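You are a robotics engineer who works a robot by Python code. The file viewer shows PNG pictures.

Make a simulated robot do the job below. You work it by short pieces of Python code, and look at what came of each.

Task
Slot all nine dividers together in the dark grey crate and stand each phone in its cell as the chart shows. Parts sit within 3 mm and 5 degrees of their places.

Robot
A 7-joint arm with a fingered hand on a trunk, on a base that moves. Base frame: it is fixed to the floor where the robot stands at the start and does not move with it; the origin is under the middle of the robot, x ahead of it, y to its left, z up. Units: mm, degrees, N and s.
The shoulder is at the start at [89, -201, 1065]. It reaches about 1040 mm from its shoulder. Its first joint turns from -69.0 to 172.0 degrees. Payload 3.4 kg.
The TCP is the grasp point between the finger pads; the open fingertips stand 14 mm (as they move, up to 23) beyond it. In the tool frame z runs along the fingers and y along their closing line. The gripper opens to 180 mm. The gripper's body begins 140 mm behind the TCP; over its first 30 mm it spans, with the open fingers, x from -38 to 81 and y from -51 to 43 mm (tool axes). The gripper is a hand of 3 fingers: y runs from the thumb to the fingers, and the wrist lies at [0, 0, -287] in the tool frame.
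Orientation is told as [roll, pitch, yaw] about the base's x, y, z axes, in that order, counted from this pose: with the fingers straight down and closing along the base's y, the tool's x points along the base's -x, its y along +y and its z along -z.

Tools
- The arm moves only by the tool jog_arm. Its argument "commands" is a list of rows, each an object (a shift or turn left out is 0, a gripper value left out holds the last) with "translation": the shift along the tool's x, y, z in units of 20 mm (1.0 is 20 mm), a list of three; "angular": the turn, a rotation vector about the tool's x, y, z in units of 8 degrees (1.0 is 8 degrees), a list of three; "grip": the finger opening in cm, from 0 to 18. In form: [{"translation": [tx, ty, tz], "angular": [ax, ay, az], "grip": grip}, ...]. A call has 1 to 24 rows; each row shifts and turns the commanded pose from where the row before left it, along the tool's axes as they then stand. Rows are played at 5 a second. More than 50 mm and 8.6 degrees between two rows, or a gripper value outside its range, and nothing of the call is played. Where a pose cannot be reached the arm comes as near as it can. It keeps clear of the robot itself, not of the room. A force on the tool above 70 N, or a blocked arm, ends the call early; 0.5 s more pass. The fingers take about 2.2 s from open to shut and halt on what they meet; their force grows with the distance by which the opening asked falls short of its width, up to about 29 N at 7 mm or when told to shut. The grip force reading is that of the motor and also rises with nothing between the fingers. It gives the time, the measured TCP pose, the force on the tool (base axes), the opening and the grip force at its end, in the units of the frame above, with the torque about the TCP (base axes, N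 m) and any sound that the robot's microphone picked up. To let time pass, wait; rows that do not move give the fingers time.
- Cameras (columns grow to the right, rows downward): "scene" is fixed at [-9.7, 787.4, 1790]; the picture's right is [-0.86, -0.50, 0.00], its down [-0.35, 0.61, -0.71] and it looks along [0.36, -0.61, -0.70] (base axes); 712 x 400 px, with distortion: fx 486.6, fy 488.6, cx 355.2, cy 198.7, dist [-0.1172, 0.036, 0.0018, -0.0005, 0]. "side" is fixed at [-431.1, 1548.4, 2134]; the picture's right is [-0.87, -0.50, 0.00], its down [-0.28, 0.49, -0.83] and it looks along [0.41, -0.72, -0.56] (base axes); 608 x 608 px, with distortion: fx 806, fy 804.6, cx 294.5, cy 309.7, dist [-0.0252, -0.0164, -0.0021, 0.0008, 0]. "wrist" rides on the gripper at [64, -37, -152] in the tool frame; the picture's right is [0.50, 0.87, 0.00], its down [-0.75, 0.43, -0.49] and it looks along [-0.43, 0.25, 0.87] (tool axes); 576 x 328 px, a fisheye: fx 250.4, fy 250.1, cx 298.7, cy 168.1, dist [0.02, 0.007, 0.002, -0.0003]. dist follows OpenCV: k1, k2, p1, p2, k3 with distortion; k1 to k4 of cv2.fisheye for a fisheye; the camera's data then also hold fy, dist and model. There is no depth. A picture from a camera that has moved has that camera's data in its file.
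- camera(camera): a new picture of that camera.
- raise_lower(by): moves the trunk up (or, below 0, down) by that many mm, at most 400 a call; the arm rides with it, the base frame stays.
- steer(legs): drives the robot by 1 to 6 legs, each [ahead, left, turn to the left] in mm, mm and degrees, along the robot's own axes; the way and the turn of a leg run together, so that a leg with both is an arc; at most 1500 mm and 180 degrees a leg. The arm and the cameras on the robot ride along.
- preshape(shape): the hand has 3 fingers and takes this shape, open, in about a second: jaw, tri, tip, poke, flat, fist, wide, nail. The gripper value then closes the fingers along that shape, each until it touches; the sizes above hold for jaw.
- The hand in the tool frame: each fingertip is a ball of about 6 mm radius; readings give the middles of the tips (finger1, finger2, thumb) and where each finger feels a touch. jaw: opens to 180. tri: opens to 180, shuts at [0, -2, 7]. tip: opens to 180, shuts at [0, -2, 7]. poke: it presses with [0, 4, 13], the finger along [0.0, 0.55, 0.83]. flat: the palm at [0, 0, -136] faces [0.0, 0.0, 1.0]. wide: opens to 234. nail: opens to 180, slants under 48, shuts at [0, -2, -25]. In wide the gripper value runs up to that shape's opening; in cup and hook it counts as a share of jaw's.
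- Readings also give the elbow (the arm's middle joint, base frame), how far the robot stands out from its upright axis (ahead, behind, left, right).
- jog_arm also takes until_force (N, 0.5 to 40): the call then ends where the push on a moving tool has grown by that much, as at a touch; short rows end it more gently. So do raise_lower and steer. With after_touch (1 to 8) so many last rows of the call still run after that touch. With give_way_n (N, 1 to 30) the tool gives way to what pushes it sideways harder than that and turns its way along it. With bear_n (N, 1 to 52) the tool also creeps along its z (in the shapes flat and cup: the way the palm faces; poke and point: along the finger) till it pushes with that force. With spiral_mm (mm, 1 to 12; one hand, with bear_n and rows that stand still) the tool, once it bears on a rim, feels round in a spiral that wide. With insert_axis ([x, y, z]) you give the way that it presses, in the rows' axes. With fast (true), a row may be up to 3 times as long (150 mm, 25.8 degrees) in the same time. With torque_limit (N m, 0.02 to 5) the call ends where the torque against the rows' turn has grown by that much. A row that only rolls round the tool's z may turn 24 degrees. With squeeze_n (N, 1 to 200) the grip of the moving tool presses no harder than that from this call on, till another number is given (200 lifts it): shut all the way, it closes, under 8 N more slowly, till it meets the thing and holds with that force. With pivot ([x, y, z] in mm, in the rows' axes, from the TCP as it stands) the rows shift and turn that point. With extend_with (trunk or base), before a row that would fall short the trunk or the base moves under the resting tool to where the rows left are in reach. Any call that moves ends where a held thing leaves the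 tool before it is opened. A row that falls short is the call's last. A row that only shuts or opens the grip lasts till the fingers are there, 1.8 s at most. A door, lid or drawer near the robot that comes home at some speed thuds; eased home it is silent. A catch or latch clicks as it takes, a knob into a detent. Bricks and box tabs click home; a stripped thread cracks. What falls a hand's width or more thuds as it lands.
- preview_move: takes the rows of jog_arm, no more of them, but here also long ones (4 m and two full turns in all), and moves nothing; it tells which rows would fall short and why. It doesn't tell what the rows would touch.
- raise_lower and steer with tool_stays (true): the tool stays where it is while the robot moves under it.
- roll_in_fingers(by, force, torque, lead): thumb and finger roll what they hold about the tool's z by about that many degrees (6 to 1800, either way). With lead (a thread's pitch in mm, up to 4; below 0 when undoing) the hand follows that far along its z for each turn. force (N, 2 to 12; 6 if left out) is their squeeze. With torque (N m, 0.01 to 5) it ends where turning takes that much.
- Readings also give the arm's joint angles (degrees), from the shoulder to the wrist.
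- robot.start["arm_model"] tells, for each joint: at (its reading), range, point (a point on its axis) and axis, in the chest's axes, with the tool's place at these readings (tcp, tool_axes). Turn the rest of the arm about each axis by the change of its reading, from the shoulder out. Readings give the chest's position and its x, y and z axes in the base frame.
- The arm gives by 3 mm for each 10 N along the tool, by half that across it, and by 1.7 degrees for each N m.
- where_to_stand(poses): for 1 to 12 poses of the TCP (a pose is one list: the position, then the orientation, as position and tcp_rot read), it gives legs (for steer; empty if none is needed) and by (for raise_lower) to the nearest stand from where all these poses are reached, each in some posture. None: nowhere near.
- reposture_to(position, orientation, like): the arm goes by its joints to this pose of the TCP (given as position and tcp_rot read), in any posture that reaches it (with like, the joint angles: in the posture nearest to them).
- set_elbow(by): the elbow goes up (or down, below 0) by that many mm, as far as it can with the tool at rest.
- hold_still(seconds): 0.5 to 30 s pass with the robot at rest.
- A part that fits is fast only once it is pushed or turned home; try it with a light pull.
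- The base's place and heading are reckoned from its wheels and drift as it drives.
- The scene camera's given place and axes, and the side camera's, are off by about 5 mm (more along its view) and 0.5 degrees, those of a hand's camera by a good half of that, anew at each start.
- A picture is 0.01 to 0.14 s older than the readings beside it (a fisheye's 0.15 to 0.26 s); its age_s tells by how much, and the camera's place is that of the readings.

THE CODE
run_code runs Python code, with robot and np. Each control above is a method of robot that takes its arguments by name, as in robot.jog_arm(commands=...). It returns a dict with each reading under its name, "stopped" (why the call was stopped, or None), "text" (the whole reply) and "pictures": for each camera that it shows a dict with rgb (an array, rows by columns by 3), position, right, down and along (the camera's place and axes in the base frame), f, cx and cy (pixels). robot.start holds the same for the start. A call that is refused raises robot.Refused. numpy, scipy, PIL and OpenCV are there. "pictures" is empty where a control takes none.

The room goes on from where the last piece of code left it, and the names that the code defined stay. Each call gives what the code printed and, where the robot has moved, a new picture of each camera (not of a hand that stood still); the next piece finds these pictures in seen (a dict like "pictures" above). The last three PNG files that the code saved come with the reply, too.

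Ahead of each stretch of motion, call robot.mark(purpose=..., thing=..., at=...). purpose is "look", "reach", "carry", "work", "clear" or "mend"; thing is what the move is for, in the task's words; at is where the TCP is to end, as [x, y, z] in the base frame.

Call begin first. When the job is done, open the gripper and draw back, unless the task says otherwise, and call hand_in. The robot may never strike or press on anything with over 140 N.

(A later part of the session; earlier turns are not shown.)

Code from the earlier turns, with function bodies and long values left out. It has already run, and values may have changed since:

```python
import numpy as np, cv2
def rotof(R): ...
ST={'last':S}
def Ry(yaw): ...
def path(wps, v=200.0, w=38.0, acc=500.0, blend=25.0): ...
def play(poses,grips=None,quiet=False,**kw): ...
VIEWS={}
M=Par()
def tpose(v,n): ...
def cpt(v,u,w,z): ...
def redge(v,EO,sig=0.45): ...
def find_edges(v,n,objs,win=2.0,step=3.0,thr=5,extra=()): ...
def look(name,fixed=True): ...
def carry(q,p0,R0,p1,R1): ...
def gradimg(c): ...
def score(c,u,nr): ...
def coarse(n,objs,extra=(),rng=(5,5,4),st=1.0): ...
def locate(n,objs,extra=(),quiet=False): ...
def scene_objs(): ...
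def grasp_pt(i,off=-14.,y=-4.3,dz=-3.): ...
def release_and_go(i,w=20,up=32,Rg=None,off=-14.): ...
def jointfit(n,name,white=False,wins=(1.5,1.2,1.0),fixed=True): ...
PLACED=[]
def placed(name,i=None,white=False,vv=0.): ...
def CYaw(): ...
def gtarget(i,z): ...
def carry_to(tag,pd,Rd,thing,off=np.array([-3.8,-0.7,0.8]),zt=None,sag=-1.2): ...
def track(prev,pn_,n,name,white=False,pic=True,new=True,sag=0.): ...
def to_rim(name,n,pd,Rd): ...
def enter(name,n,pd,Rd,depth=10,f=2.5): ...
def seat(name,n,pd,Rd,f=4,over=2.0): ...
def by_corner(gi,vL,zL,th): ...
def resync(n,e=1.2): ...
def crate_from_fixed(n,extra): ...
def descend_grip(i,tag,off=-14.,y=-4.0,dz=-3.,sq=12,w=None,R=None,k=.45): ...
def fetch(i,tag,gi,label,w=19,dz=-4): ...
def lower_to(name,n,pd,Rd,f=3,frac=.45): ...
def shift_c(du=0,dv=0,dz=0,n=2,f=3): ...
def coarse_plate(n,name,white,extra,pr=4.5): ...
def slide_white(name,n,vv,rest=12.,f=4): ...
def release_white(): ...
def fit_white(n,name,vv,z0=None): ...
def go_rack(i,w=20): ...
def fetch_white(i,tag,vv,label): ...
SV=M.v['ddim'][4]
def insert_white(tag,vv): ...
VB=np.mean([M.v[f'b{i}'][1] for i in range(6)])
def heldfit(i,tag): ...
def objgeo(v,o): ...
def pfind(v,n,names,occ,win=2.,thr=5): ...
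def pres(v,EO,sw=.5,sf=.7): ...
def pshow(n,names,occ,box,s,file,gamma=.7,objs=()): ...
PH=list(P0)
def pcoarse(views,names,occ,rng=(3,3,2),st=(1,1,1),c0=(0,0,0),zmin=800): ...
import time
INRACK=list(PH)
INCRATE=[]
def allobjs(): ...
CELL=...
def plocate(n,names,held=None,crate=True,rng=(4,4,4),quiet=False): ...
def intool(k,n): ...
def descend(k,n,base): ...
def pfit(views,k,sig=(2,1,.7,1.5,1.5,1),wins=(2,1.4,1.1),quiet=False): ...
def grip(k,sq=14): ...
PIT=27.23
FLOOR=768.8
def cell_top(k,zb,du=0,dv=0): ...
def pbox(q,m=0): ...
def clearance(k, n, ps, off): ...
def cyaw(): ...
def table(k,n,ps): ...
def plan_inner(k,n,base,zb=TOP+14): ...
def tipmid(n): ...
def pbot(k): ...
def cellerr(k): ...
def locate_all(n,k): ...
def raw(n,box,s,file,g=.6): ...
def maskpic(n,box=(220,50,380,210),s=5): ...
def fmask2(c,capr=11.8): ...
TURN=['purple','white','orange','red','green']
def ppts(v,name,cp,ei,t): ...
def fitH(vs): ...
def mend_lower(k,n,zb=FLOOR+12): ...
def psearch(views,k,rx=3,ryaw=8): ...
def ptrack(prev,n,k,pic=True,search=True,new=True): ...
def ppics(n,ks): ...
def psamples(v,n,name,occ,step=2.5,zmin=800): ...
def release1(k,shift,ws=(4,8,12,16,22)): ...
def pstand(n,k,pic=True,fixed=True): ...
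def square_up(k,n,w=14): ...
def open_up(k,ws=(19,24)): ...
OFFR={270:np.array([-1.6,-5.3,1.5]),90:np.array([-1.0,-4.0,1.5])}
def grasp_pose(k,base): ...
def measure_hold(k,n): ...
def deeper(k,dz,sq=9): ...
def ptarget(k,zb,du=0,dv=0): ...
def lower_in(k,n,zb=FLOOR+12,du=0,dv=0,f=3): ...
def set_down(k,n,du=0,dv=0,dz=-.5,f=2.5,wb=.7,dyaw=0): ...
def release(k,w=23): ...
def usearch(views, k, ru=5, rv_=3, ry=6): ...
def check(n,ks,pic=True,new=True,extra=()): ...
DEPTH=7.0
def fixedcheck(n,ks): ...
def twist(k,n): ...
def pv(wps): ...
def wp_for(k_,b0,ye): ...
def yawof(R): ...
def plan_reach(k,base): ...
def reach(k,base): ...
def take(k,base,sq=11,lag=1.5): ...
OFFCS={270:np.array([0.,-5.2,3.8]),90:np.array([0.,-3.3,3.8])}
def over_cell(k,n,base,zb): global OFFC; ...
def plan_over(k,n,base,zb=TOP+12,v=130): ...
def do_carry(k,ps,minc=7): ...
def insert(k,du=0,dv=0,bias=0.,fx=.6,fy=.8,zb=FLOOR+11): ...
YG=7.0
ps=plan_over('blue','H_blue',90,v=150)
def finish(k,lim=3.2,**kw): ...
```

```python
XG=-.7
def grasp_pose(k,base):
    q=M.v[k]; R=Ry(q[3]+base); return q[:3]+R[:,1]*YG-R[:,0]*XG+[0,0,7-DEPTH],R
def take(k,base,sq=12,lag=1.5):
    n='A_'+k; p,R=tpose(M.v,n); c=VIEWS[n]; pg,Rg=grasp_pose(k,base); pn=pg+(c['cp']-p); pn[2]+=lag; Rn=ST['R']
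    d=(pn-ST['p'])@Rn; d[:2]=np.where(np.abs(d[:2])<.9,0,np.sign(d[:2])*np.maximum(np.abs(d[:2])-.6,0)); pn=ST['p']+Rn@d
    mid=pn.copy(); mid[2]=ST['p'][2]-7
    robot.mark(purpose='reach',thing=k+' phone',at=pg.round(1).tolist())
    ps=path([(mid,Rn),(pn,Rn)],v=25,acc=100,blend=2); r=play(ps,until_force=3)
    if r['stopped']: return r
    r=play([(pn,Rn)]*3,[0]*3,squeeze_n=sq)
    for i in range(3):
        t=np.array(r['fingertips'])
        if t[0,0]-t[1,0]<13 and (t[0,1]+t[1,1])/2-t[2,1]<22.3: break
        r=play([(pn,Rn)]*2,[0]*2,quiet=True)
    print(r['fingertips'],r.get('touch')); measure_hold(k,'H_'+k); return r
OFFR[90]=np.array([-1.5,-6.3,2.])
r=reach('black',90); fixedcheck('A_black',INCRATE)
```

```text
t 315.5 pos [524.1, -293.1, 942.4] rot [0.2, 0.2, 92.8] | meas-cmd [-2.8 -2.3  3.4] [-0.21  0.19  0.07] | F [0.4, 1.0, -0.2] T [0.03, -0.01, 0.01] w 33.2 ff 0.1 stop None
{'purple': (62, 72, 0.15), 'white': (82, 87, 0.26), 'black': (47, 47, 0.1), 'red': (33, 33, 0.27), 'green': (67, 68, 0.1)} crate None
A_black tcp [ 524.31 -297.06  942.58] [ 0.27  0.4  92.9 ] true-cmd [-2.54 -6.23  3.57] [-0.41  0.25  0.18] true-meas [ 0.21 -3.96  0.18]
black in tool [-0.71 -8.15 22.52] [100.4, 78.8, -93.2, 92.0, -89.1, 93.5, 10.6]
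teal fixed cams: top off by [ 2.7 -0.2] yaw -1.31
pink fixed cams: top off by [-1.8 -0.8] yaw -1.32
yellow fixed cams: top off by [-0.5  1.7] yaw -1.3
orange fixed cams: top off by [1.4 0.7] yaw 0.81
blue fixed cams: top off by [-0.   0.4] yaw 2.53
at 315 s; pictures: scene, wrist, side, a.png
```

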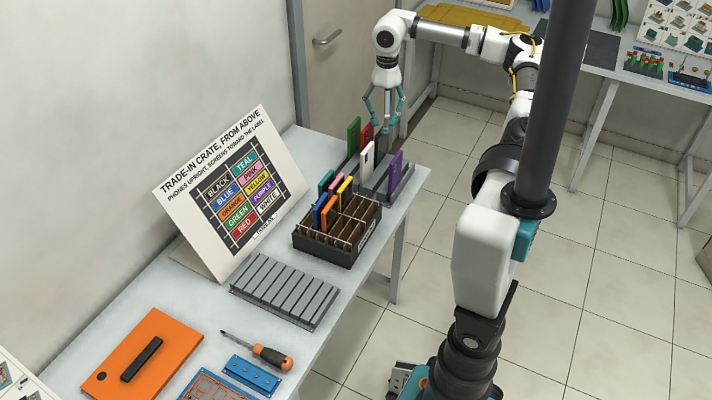

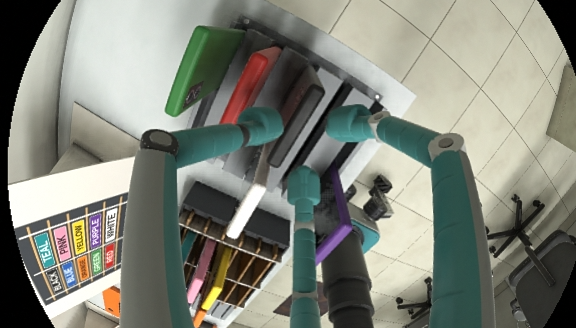

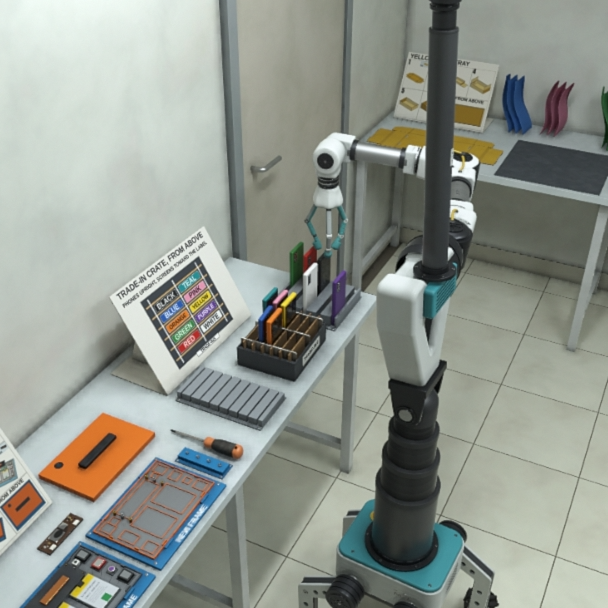

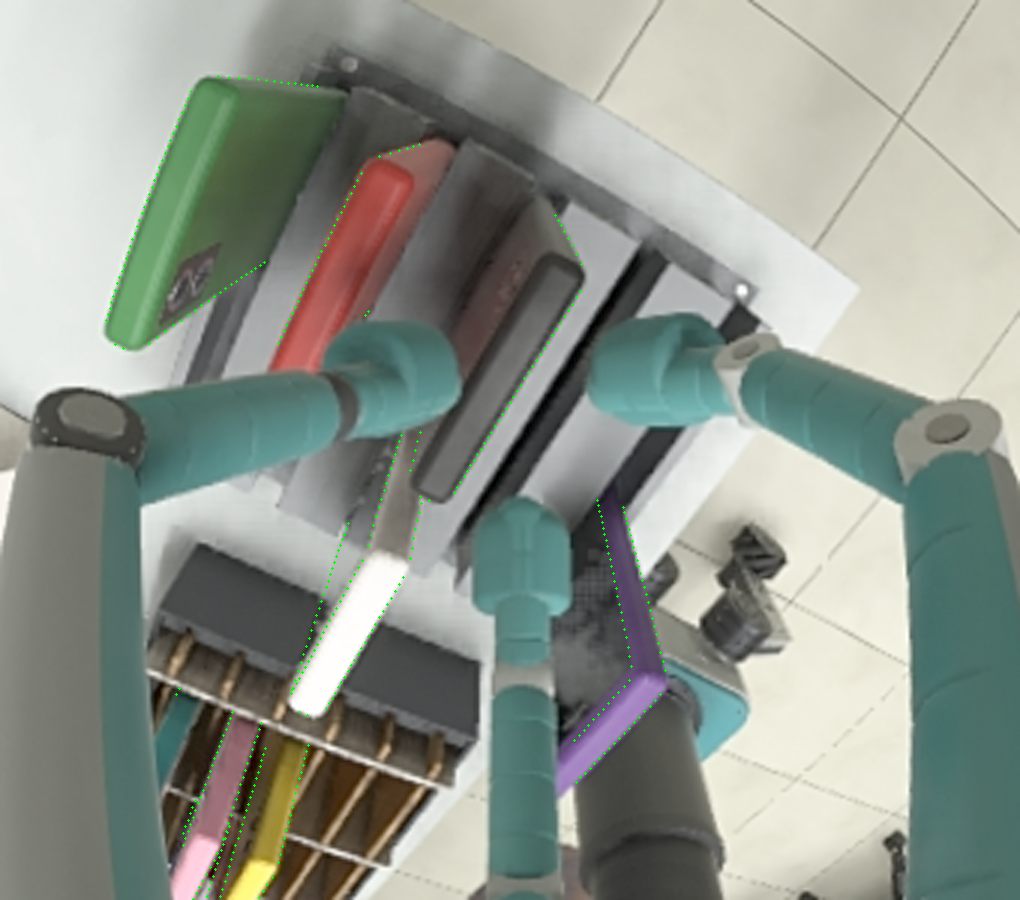

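```python
r=take('black',90,lag=.3)
```

```text
t 317.1 pos [525.6, -292.5, 920.9] rot [0.2, 0.3, 92.8] | meas-cmd [-1.7 -1.7  4.2] [-0.31  0.19  0.07] | F [0.1, -0.1, 0.3] T [-0.02, 0.05, 0.01] w 33.2 ff 0.1 stop None
t 318.8 pos [526.5, -293.3, 920.2] rot [0.2, 0.3, 92.8] | meas-cmd [-0.8 -2.5  3.5] [-0.31  0.19  0.07] | F [0.0, 0.5, 0.1] T [-0.01, -0.04, 0.0] w 13.5 ff 11.8 stop None
[[6.1, 4.6, 4.9], [-2.5, 5.2, 6.2], [-0.3, -16.1, 6.6]] [[4.5, 3.1, 4.7], [-1.7, 1.8, 6.6], [-0.1, -11.9, 6.8]]
{'purple': (76, 81, 0.18), 'white': (89, 96, 0.29), 'red': (36, 36, 0.29), 'green': (75, 78, 0.11)} crate None
H_black tcp [ 526.18 -296.44  920.47] [ 0.27  0.37 92.99] true-cmd [-1.12 -5.63  3.72] [-0.39  0.26  0.26] true-meas [-0.32 -3.14  0.27]
top search [ 0.4 -1.   0.   1.   0.   0. ]
black [ 532.39 -297.    919.96    3.32    0.14    0.16] sd [0.13 0.24 0.33 0.19 0.29 0.29] {'H_black': (36, 38, 0.15), 'scH_black': (33, 35, 0.18), 'sdH_black': (33, 39, 0.12)}
in tool [ 0.88 -6.18  0.49]
at 319 s; pictures: scene, wrist, side, a.png
```

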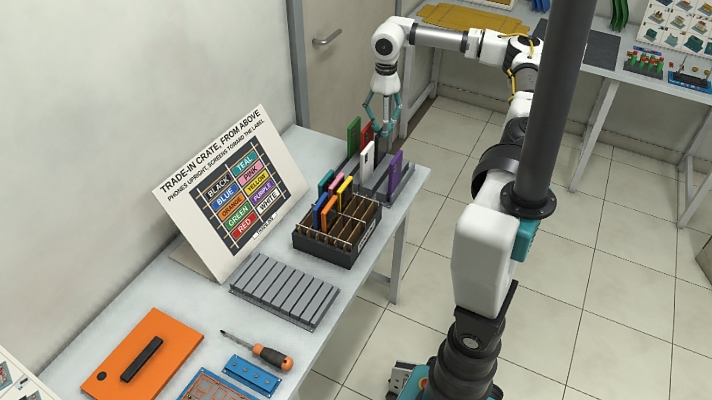

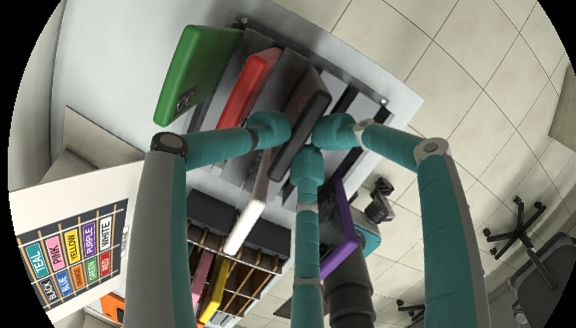

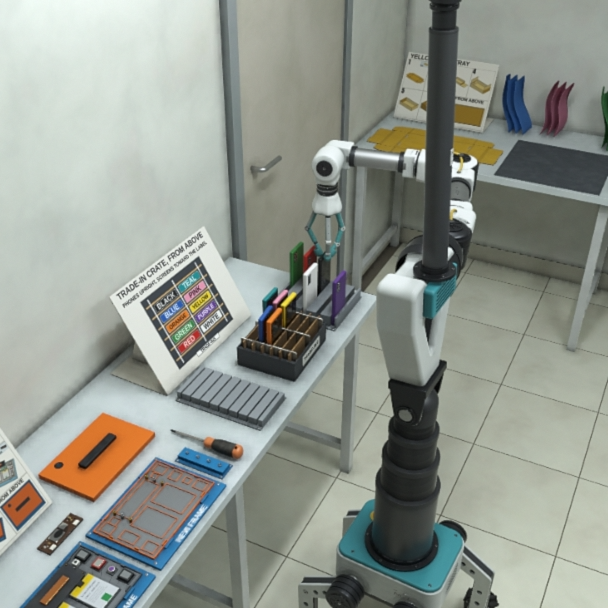

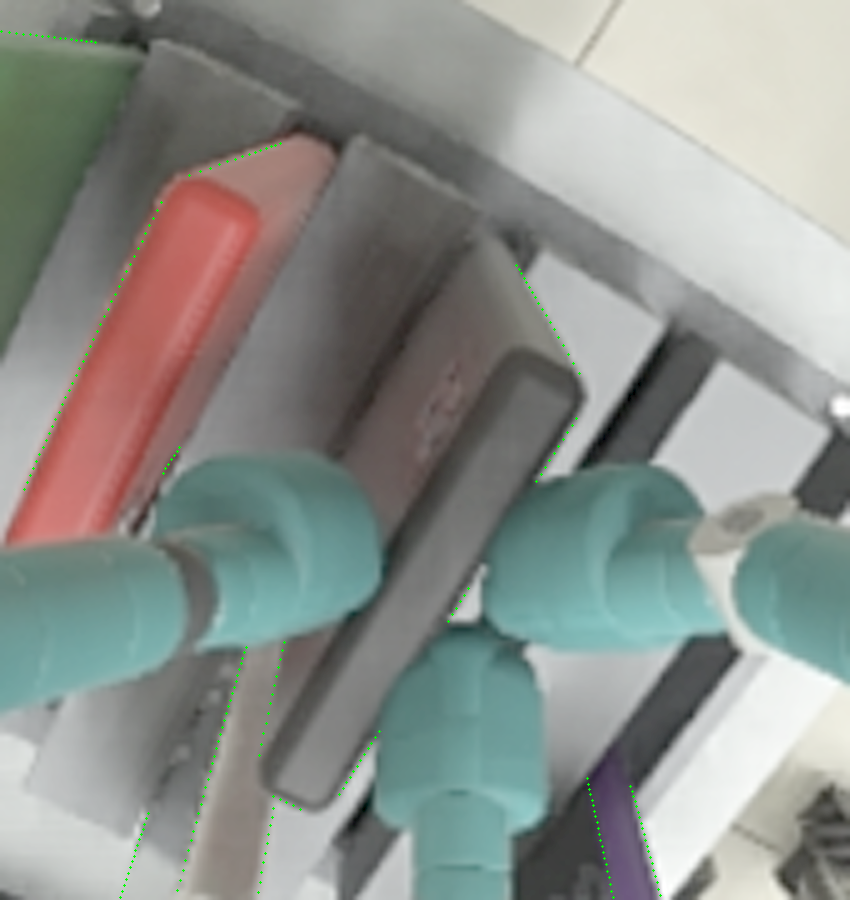

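```python
OFFCS[90]=np.array([-.7,-4.6,4.])
ps=plan_over('black','H_black',90,v=165); print(len(ps)); r=do_carry('black',ps)
```

```text
23
rows 23 clearance [ 9.  11.2]
t 324.0 pos [541.9, 57.8, 1013.3] rot [-0.2, 0.0, 93.9] | meas-cmd [-2.  -4.4  2.7] [ 0.01 -0.2   0.55] | F [-0.4, 0.5, -2.4] T [0.02, 0.02, -0.01] w 12.9 ff 11.7 stop None
[[6.1, 5.0, 4.9], [-2.8, 3.5, 7.2], [-0.3, -16.1, 6.6]] [[4.0, 1.1, 6.2], [-2.4, 0.5, 7.4], [-0.2, -13.3, 6.6]] [102.9, 40.8, -87.7, 99.3, -82.1, 97.0, 55.5]
C_black edges 673 0.15 rack 0.18 tcp [ 543.41   56.76 1014.74] [-0.1  -0.37 93.64] true-cmd [-0.53 -5.47  4.16] crate [498.44   9.93   4.53]
top search [0. 1. 0. 2. 0. 0.]
black [ 550.26   56.08 1014.61    5.46    0.64    0.63] sd [0.15 0.29 0.47 0.15 0.19 0.07] {'C_black': (57, 60, 0.1), 'scC_black': (59, 75, 0.17), 'sdC_black': (63, 81, 0.26)}
change in hand [ 0.37 -0.21  0.35  1.49 -0.24  0.85] in tool [ 1.11 -6.79  0.14] | cell error bottom, top, yaw [ -0.88   0.85 860.63] [   0.84   -0.83 1014.61] 0.93
at 324 s; pictures: scene, wrist, side, a.png, b.png
```

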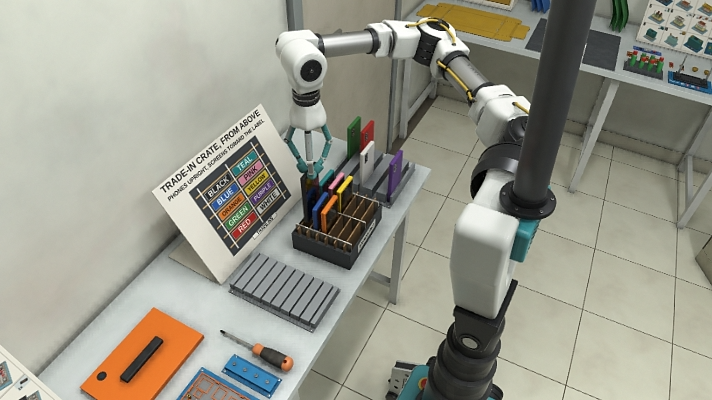

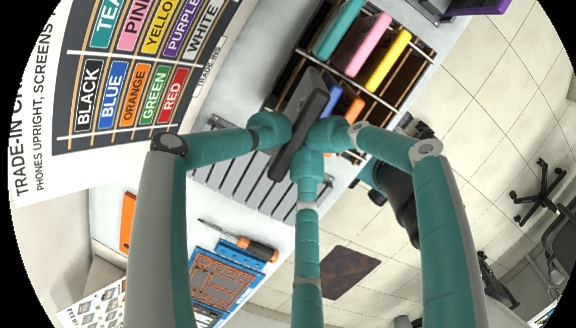

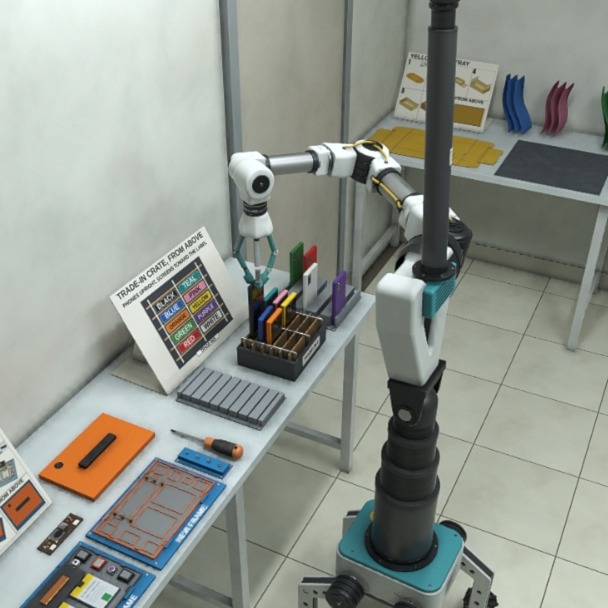

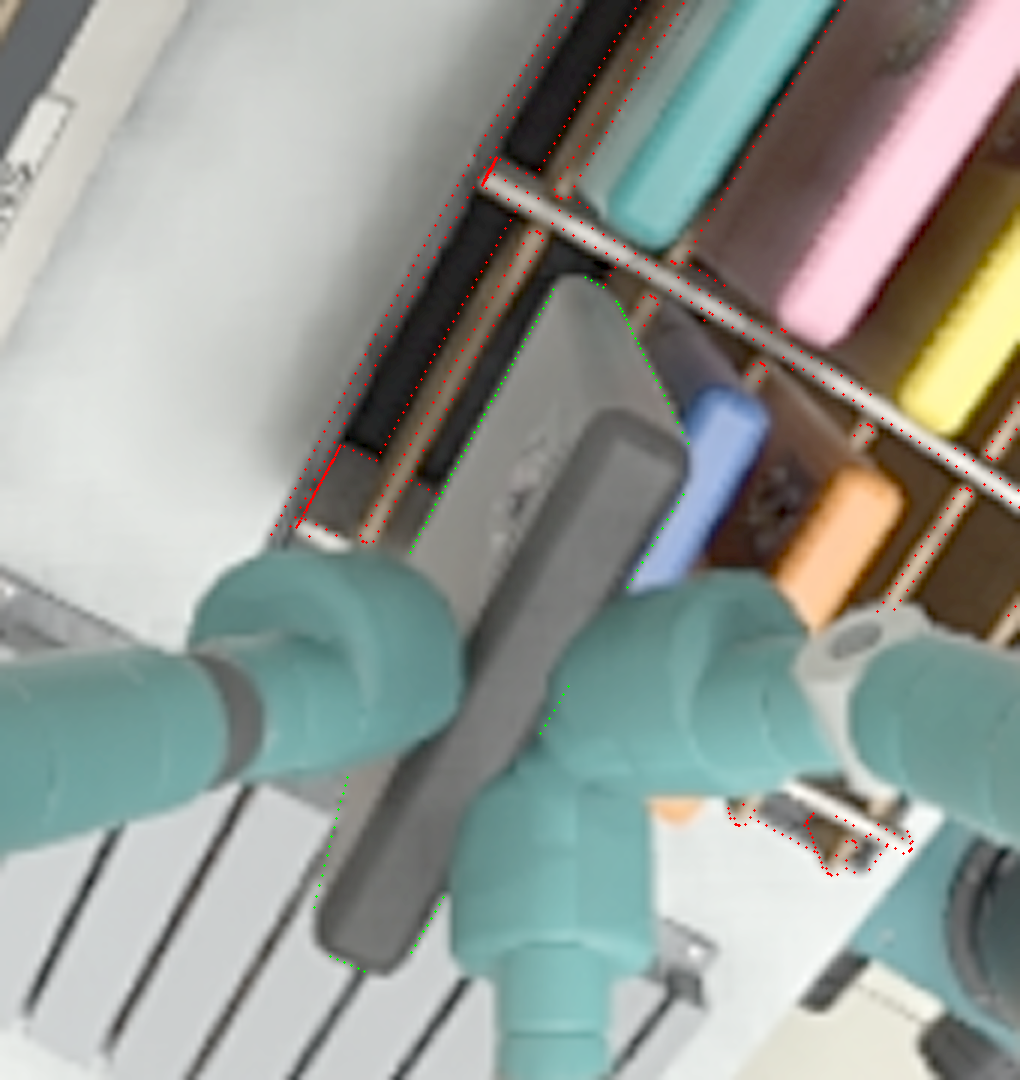

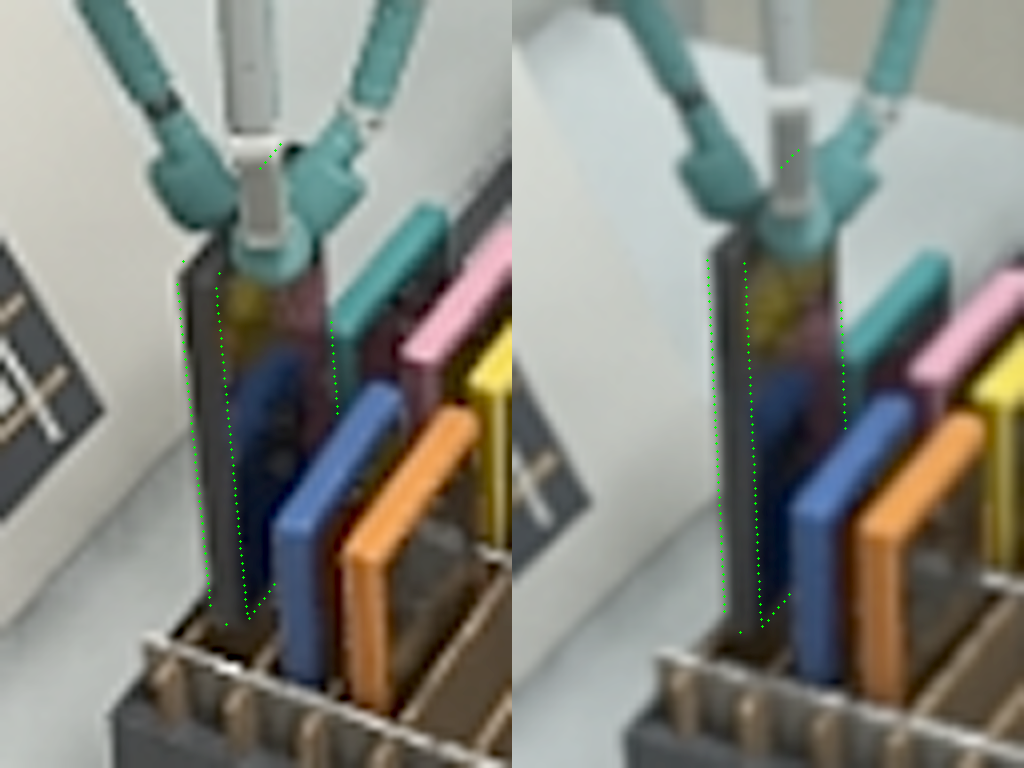

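```python
def insert_straight(k,zb=FLOOR+11):
    n='C_'+k; pn=ST['p']-[0,0,pbot(k)[2]-zb]
    robot.mark(purpose='carry',thing=k+' phone into its cell',at=pn.round(1).tolist())
    ps=path([(pn,ST['R'])],v=25,acc=70); r=play(ps+[ps[-1]],until_force=3); print(r['fingertips'])
    ptrack(n,'E_'+k,k,search=False)
    if r['stopped']: resync('E_'+k,3.0)
    return r
r=insert_straight('black')
```

```text
t 328.0 pos [541.6, 61.7, 934.7] rot [-0.2, 0.0, 93.9] | meas-cmd [-2.3 -0.5  5. ] [ 0.01 -0.2   0.55] | F [-0.3, 0.7, -2.5] T [0.0, 0.06, -0.02] w 12.6 ff 12.7 stop None
[[7.6, 3.5, 5.2], [-2.7, 2.7, 6.8], [0.3, -17.3, 7.1]]
E_black edges 524 0.17 rack 0.18 tcp [543.33  58.37 933.25] [ 0.05 -0.27 93.64] true-cmd [-0.61 -3.86  3.5 ] crate [498.39  10.12   4.5 ]
black [550.16  57.48 932.94   5.62   1.29   0.73] sd [0.16 0.27 0.46 0.17 0.19 0.07] {'E_black': (55, 56, 0.14), 'scE_black': (17, 35, 0.2), 'sdE_black': (23, 34, 0.27)}
change in hand [-0.96 -0.28 -0.17  0.16  0.75 -0.04] in tool [ 1.32 -6.75  0.3 ] | cell error bottom, top, yaw [ -1.18   3.84 778.99] [  0.86   0.4  932.94] 1.12
at 328 s; pictures: scene, wrist, side, a.png, b.png
```

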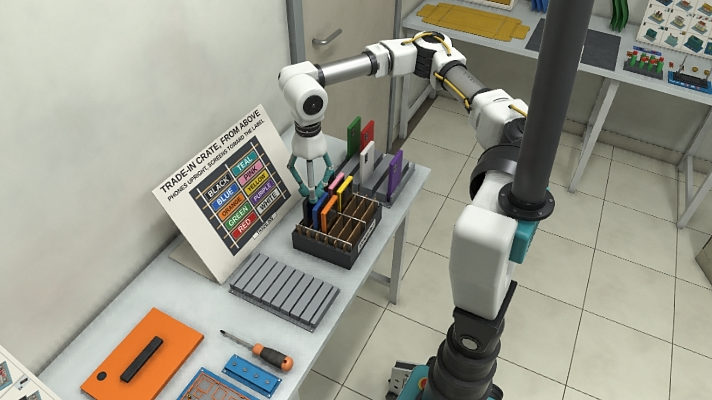

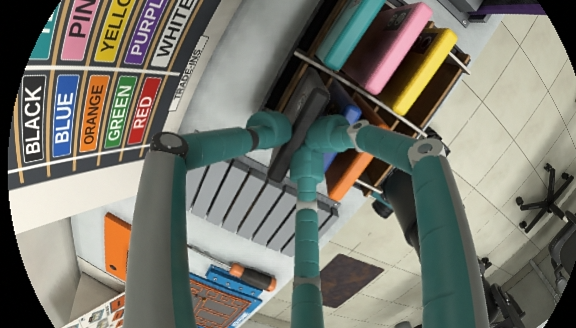

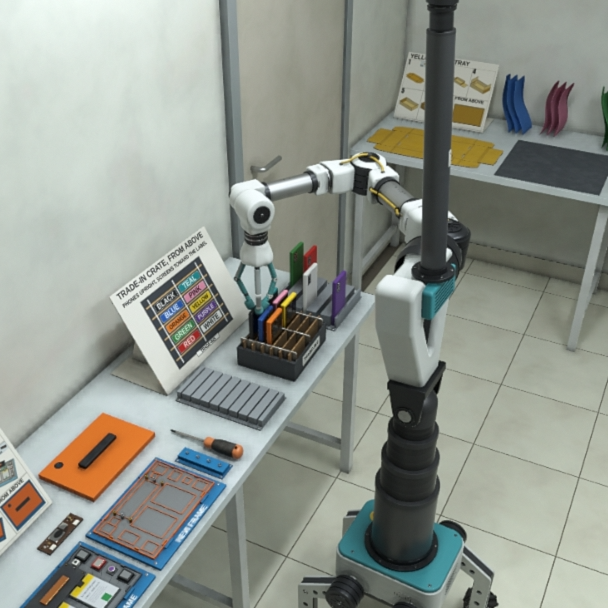

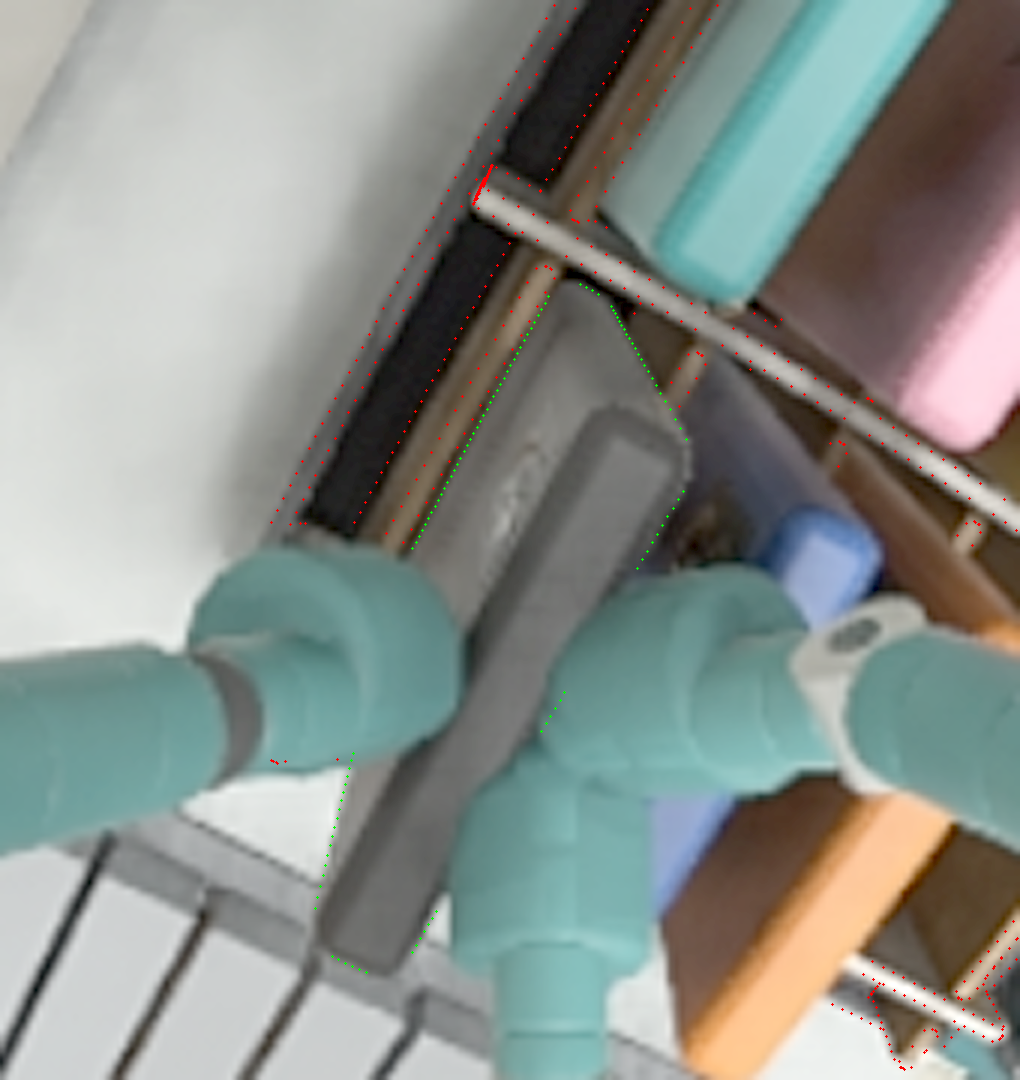

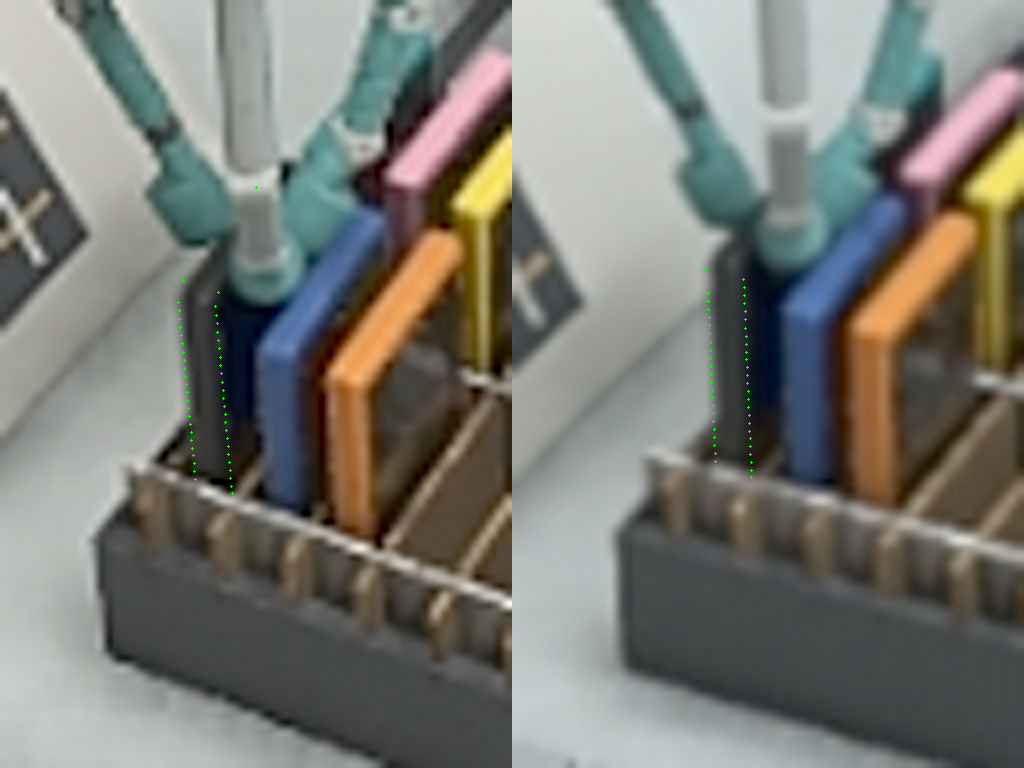

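```python
finish('black',du=-1.1,dv=1.2,dz=.6,wb=1.)
```

```text
shift [ 0.1 -2.6] down 9.6
t 329.9 pos [542.8, 57.8, 924.2] rot [-0.2, 0.0, 93.9] | meas-cmd [-1.4 -1.8  4. ] [ 0.01 -0.2   0.55] | F [-0.5, -0.2, -2.4] T [0.0, 0.04, 0.0] w 12.3 ff 12.2 stop None
F_black edges 455 0.2 rack 0.22 tcp [543.62  55.46 922.53] [-0.04 -0.25 93.66] true-cmd [-0.62 -4.14  2.37] crate [498.43  10.06   4.51]
black [550.54  54.47 922.24   6.28   1.11   0.86] sd [0.16 0.3  0.47 0.17 0.27 0.08] {'F_black': (48, 52, 0.13), 'scF_black': (13, 29, 0.06), 'sdF_black': (14, 32, 0.29)}
change in hand [-0.1  -0.12  0.02  0.64 -0.16  0.22] in tool [ 1.43 -6.84  0.29] | cell error bottom, top, yaw [ -1.42   0.34 768.29] [  0.98  -2.57 922.24] 1.77
t 332.9 pos [543.5, 58.3, 949.5] rot [-0.2, 0.0, 93.9] | meas-cmd [-0.7 -1.3  3.3] [ 0.01 -0.2   0.55] | F [-0.4, -0.1, 0.3] T [0.01, -0.01, 0.0] w 21.8 ff 0.0 stop None
[[14.8, 8.9, 7.0], [-14.7, 9.4, 6.5], [-0.5, -18.4, 6.7]] None
R_black edges 545 0.2 rack 0.22 tcp [544.55  55.22 948.28] [ 0.19 -0.27 93.65] true-cmd [ 0.32 -4.38  2.12] crate [498.42  10.15   4.51]
orange middle off by [0.3 1.1] yaw -0.45 top z 922.79 sd [0.17 0.18 0.33]
blue middle off by [ 2.4 -0.4] yaw 4.53 top z 922.62 sd [0.24 0.23 0.42]
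black middle off by [ 1.7 -1.1] yaw 2.39 top z 922.77 sd [0.12 0.27 0.2 ]
at 333 s; pictures: scene, wrist, side, a.png, b.png
```

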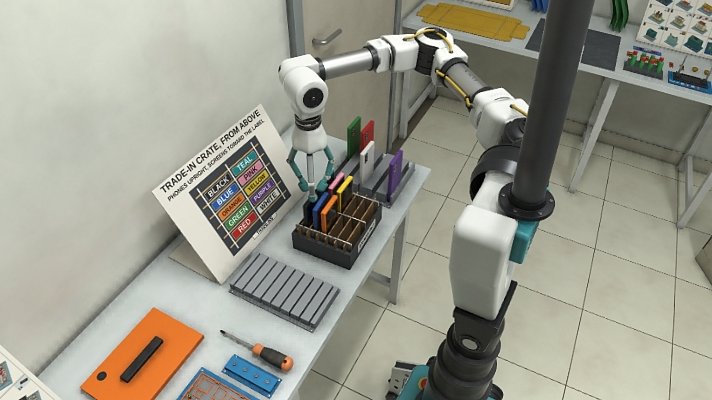

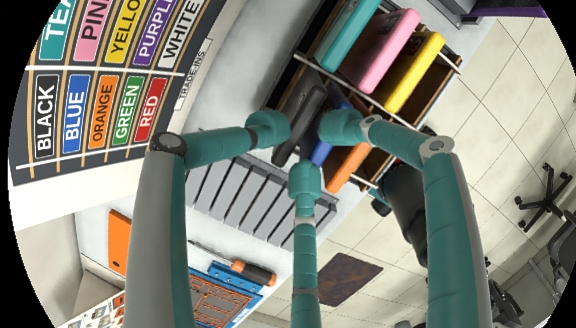

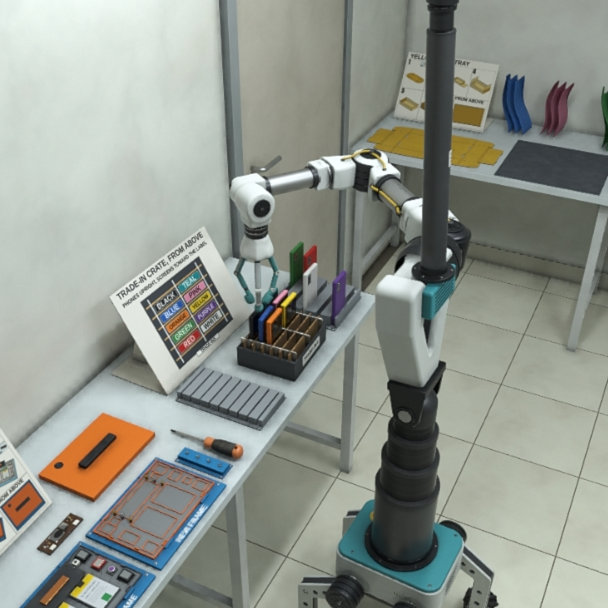

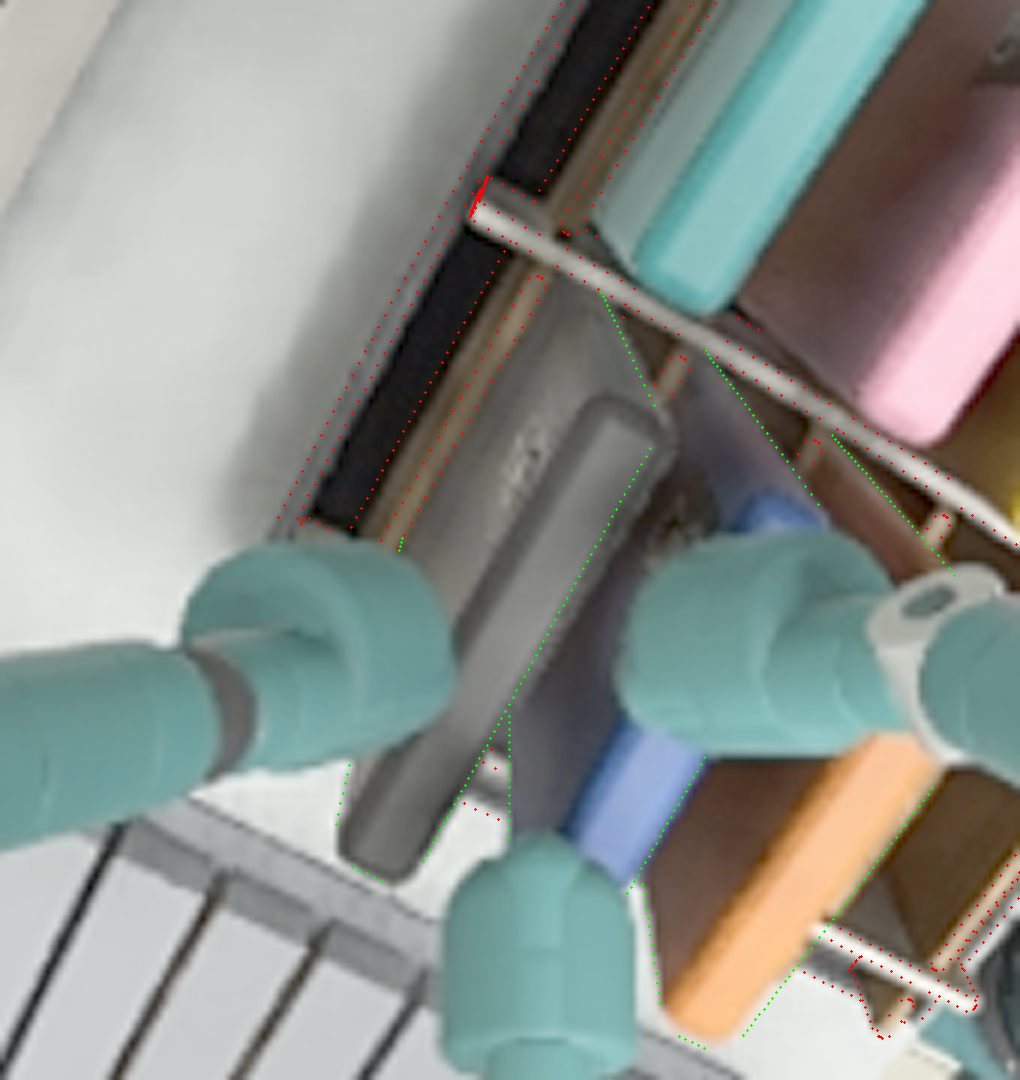

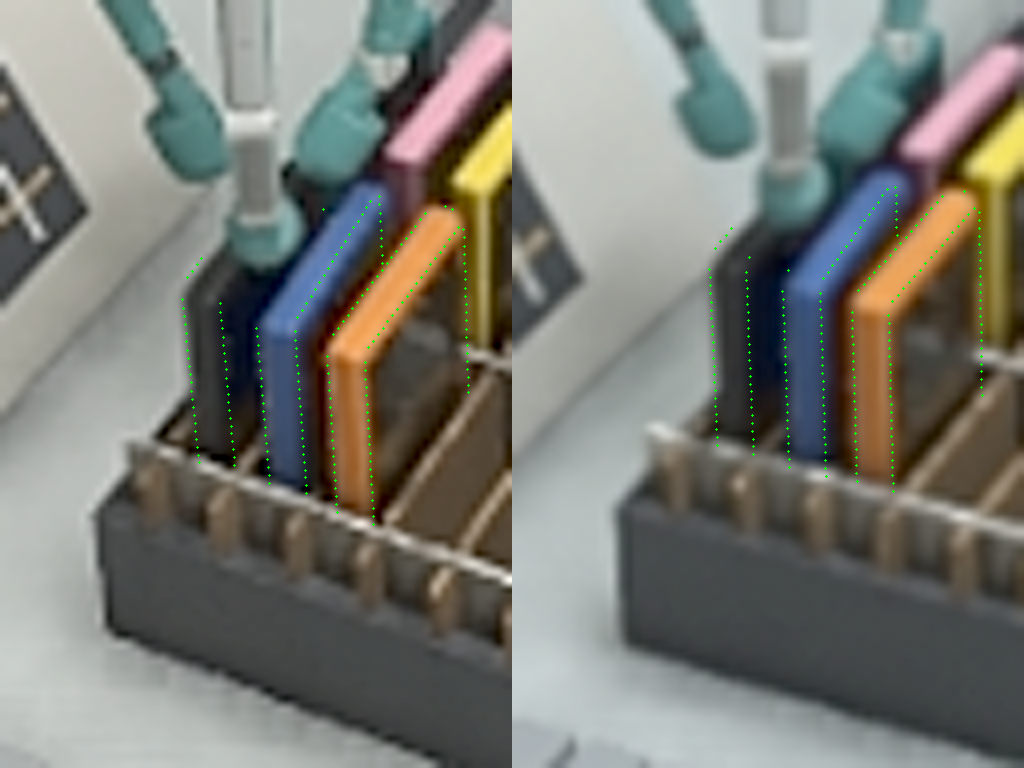

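```python
def setup(k,u,v,y):
    i,j=CELL[k]; M.v[k]=np.r_[cpt(M.v,i*PIT+u,VB+j*SV/2+v,922.6),cyaw()+180*(k in TURN)+y,0,0]
def off(k): b,t,y=cellerr(k); return ((b+t)/2)[:2].round(2).tolist()+[y]
M.v['crate'][:3]=[498.49,9.98,4.57]
for k_,a_ in dict(teal=(2.5,-.4,-1.4),pink=(-1.6,-.8,-1.3),yellow=(-.4,1.5,-1.3),orange=(1.6,.3,.7),blue=(0,.3,2.6),black=(0,-.5,.8)).items(): setup(k_,*a_)
def bundle(vk,ks,wins=(1.5,1.1),fixed=()):
    # vk: {view:(phones seen standing, phones that may hide things)}
    ob=[('crate',)]+PLACED
    for k in ks: M.pr[k]=(M.v[k].copy(),np.array([2,2,.3,2,.01,.01]))
    for w_ in wins:
        EP=[];EC=[]
        for n,(ph,oc) in vk.items():
            occ=scene_objs()+[('ph',x) for x in oc]
            EP+=pfind(M.v,n,ph,occ,win=w_*(.7 if 'fixed' in VIEWS[n] else 1))
            if 'fixed' not in VIEWS[n]: EC+=find_edges(M.v,n,ob,win=1.1,step=3.5,extra=[o for o in occ if o not in ob])
        M.solve(lambda v:np.r_[pres(v,EP,.5,1.),redge(v,EC,.5)],list(ks)+['v'+n for n in vk if 'fixed' not in VIEWS[n]],nfev=5)
    for k in ks:
        E=[e for e in EP if e['name']==k]; print(k,off(k),'z',M.v[k][2].round(1),'sd',M.sd[k][[0,1,3]].round(2),'n',sum(len(e['t']) for e in E),'med',np.median(np.abs(pres(M.v,E,1,1))).round(2))
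R3=['teal','pink','yellow']; t0=time.time()
vk={'R_yellow':(R3,R3),'U0':(R3,R3),'R_orange':(R3+['orange'],R3+['orange']),'R_blue':(R3+['orange','blue'],R3+['orange','blue']),'C_black':(R3+['orange'],INCRATE),'R_black':(INCRATE,INCRATE),'scR_black':(INCRATE,INCRATE),'sdR_black':(INCRATE,INCRATE)}
bundle(vk,INCRATE); print(time.time()-t0)
pshow('R_black',INCRATE,allobjs(),(255,0,450,200),6,'a.png',.5,objs=[('crate',)]+PLACED)
```

```text
teal [3.06, -0.62, -1.45] z 921.9 sd [0.06 0.09 0.13] n 200 med 0.2
pink [-1.17, -1.12, -0.97] z 922.0 sd [0.05 0.07 0.1 ] n 386 med 0.2
yellow [0.02, 1.22, -1.36] z 921.9 sd [0.05 0.08 0.09] n 404 med 0.19
orange [1.24, 0.59, 0.46] z 922.2 sd [0.09 0.09 0.14] n 245 med 0.18
blue [-0.24, 0.9, 2.47] z 922.3 sd [0.09 0.14 0.16] n 176 med 0.23
black [-0.18, -0.22, -0.32] z 922.5 sd [0.11 0.21 0.18] n 108 med 0.24
22.574718713760376
at 333 s; pictures: a.png
```

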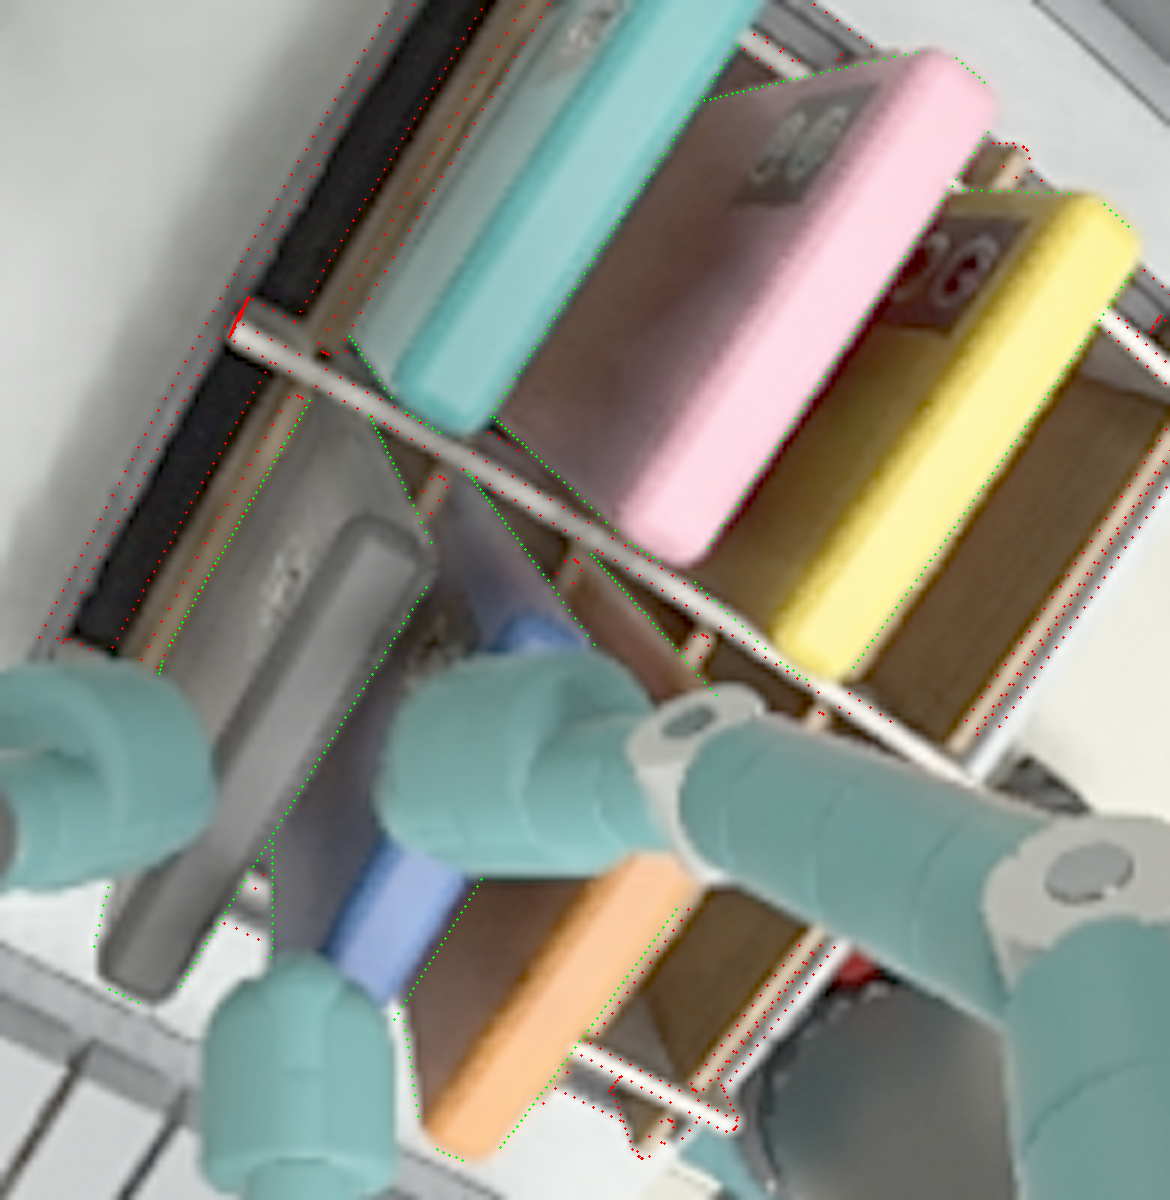

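```python
def locate_all(n,k,anchors=True):
    occ=allobjs(); ob=[('crate',)]+PLACED; ex=[o for o in occ if o not in ob]; oth=[x for x in PH if x!=k and (x in INRACK or (anchors and x in INCRATE and x not in UNSURE))]
    M.v['v'+n]=np.zeros(6); M.v['v'+n][:3]=coarse(n,ob,ex,rng=(4,6,4))
    M.pr['crate']=(M.v['crate'].copy(),np.array([.3,.3,.1,.01,.01]))
    for w_ in(1.6,1.2,1.0):
        EC=find_edges(M.v,n,ob,win=min(w_,1.3),step=2.5,extra=ex); EP=pfind(M.v,n,oth,occ,win=w_)
        EF=sum([find_edges(M.v,f+n,ob,win=w_*.7,step=2.0,extra=ex) for f in('sc','sd') if f+n in VIEWS],[])
        M.solve(lambda v:np.r_[pres(v,EP,.8),redge(v,EC,.5),redge(v,EF,1.) if EF else []],['v'+n,'crate'],nfev=6)
    p,R=tpose(M.v,n); c=VIEWS[n]
    print(n,'edges',sum(len(e['t']) for e in EC),np.median(np.abs(redge(M.v,EC,1))).round(2),'phones',sum(len(e['t']) for e in EP),np.median(np.abs(pres(M.v,EP,1,1))).round(2) if EP else None,'tcp',p.round(2),rotof(R).round(2),'true-cmd',(p-c['cp']).round(2),'crate',M.v['crate'][:3].round(2))
UNSURE=[]
def reach_in_crate(k,base,yg=5.2):
    Rg=Ry(cyaw()+base); pg=M.v[k][:3]+Rg[:,1]*yg+Rg[:,0]*.7+[0,0,-.3]; ph=pg-[-.5,-5.,2.]+[0,0,21]; s=ST['p']
    robot.mark(purpose='mend',thing=k+' phone',at=pg.round(1).tolist())
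    ps=path([((s+ph)/2+[0,0,10],Rg),(ph+[0,0,6],Rg),(ph,Rg)],v=100,acc=160,blend=8); r=play(ps+[ps[-1]],[27]*(len(ps)+1))
    n='A2_'+k; look(n); locate_all(n,k); pfit([n,'sc'+n,'sd'+n],k,sig=(.5,.5,.3,.5,.01,.01),wins=(1.3,1.0)); print(off(k),'in tool',intool(k,n))
    pshow(n,INCRATE,allobjs(),(215,20,425,280),4,'a.png',.55,objs=[('crate',)]+PLACED); return r
r=reach_in_crate('teal',90)
```

```text
t 334.9 pos [551.2, -25.6, 945.3] rot [0.1, 0.0, 94.7] | meas-cmd [-3.5 -0.7  4.7] [-0.01  0.1   0.13] | F [-0.7, 0.3, 0.1] T [-0.03, 0.0, 0.01] w 25.8 ff 0.0 stop None
A2_teal edges 736 0.34 phones 333 0.32 tcp [551.83 -27.52 943.9 ] [-0.12  0.12 94.7 ] true-cmd [-2.84 -2.62  3.26] crate [498.45   9.78   4.62]
teal [558.96 -29.16 921.87   3.05   0.     0.  ] sd [0.09 0.16 0.27 0.17 0.01 0.01] {'A2_teal': (48, 49, 0.11), 'scA2_teal': (8, 10, 0.04), 'sdA2_teal': (6, 7, 0.16)}
[2.72, -0.82, -1.56] in tool [ 2.17 -6.93 22.05]
at 335 s; pictures: scene, wrist, side, a.png
```

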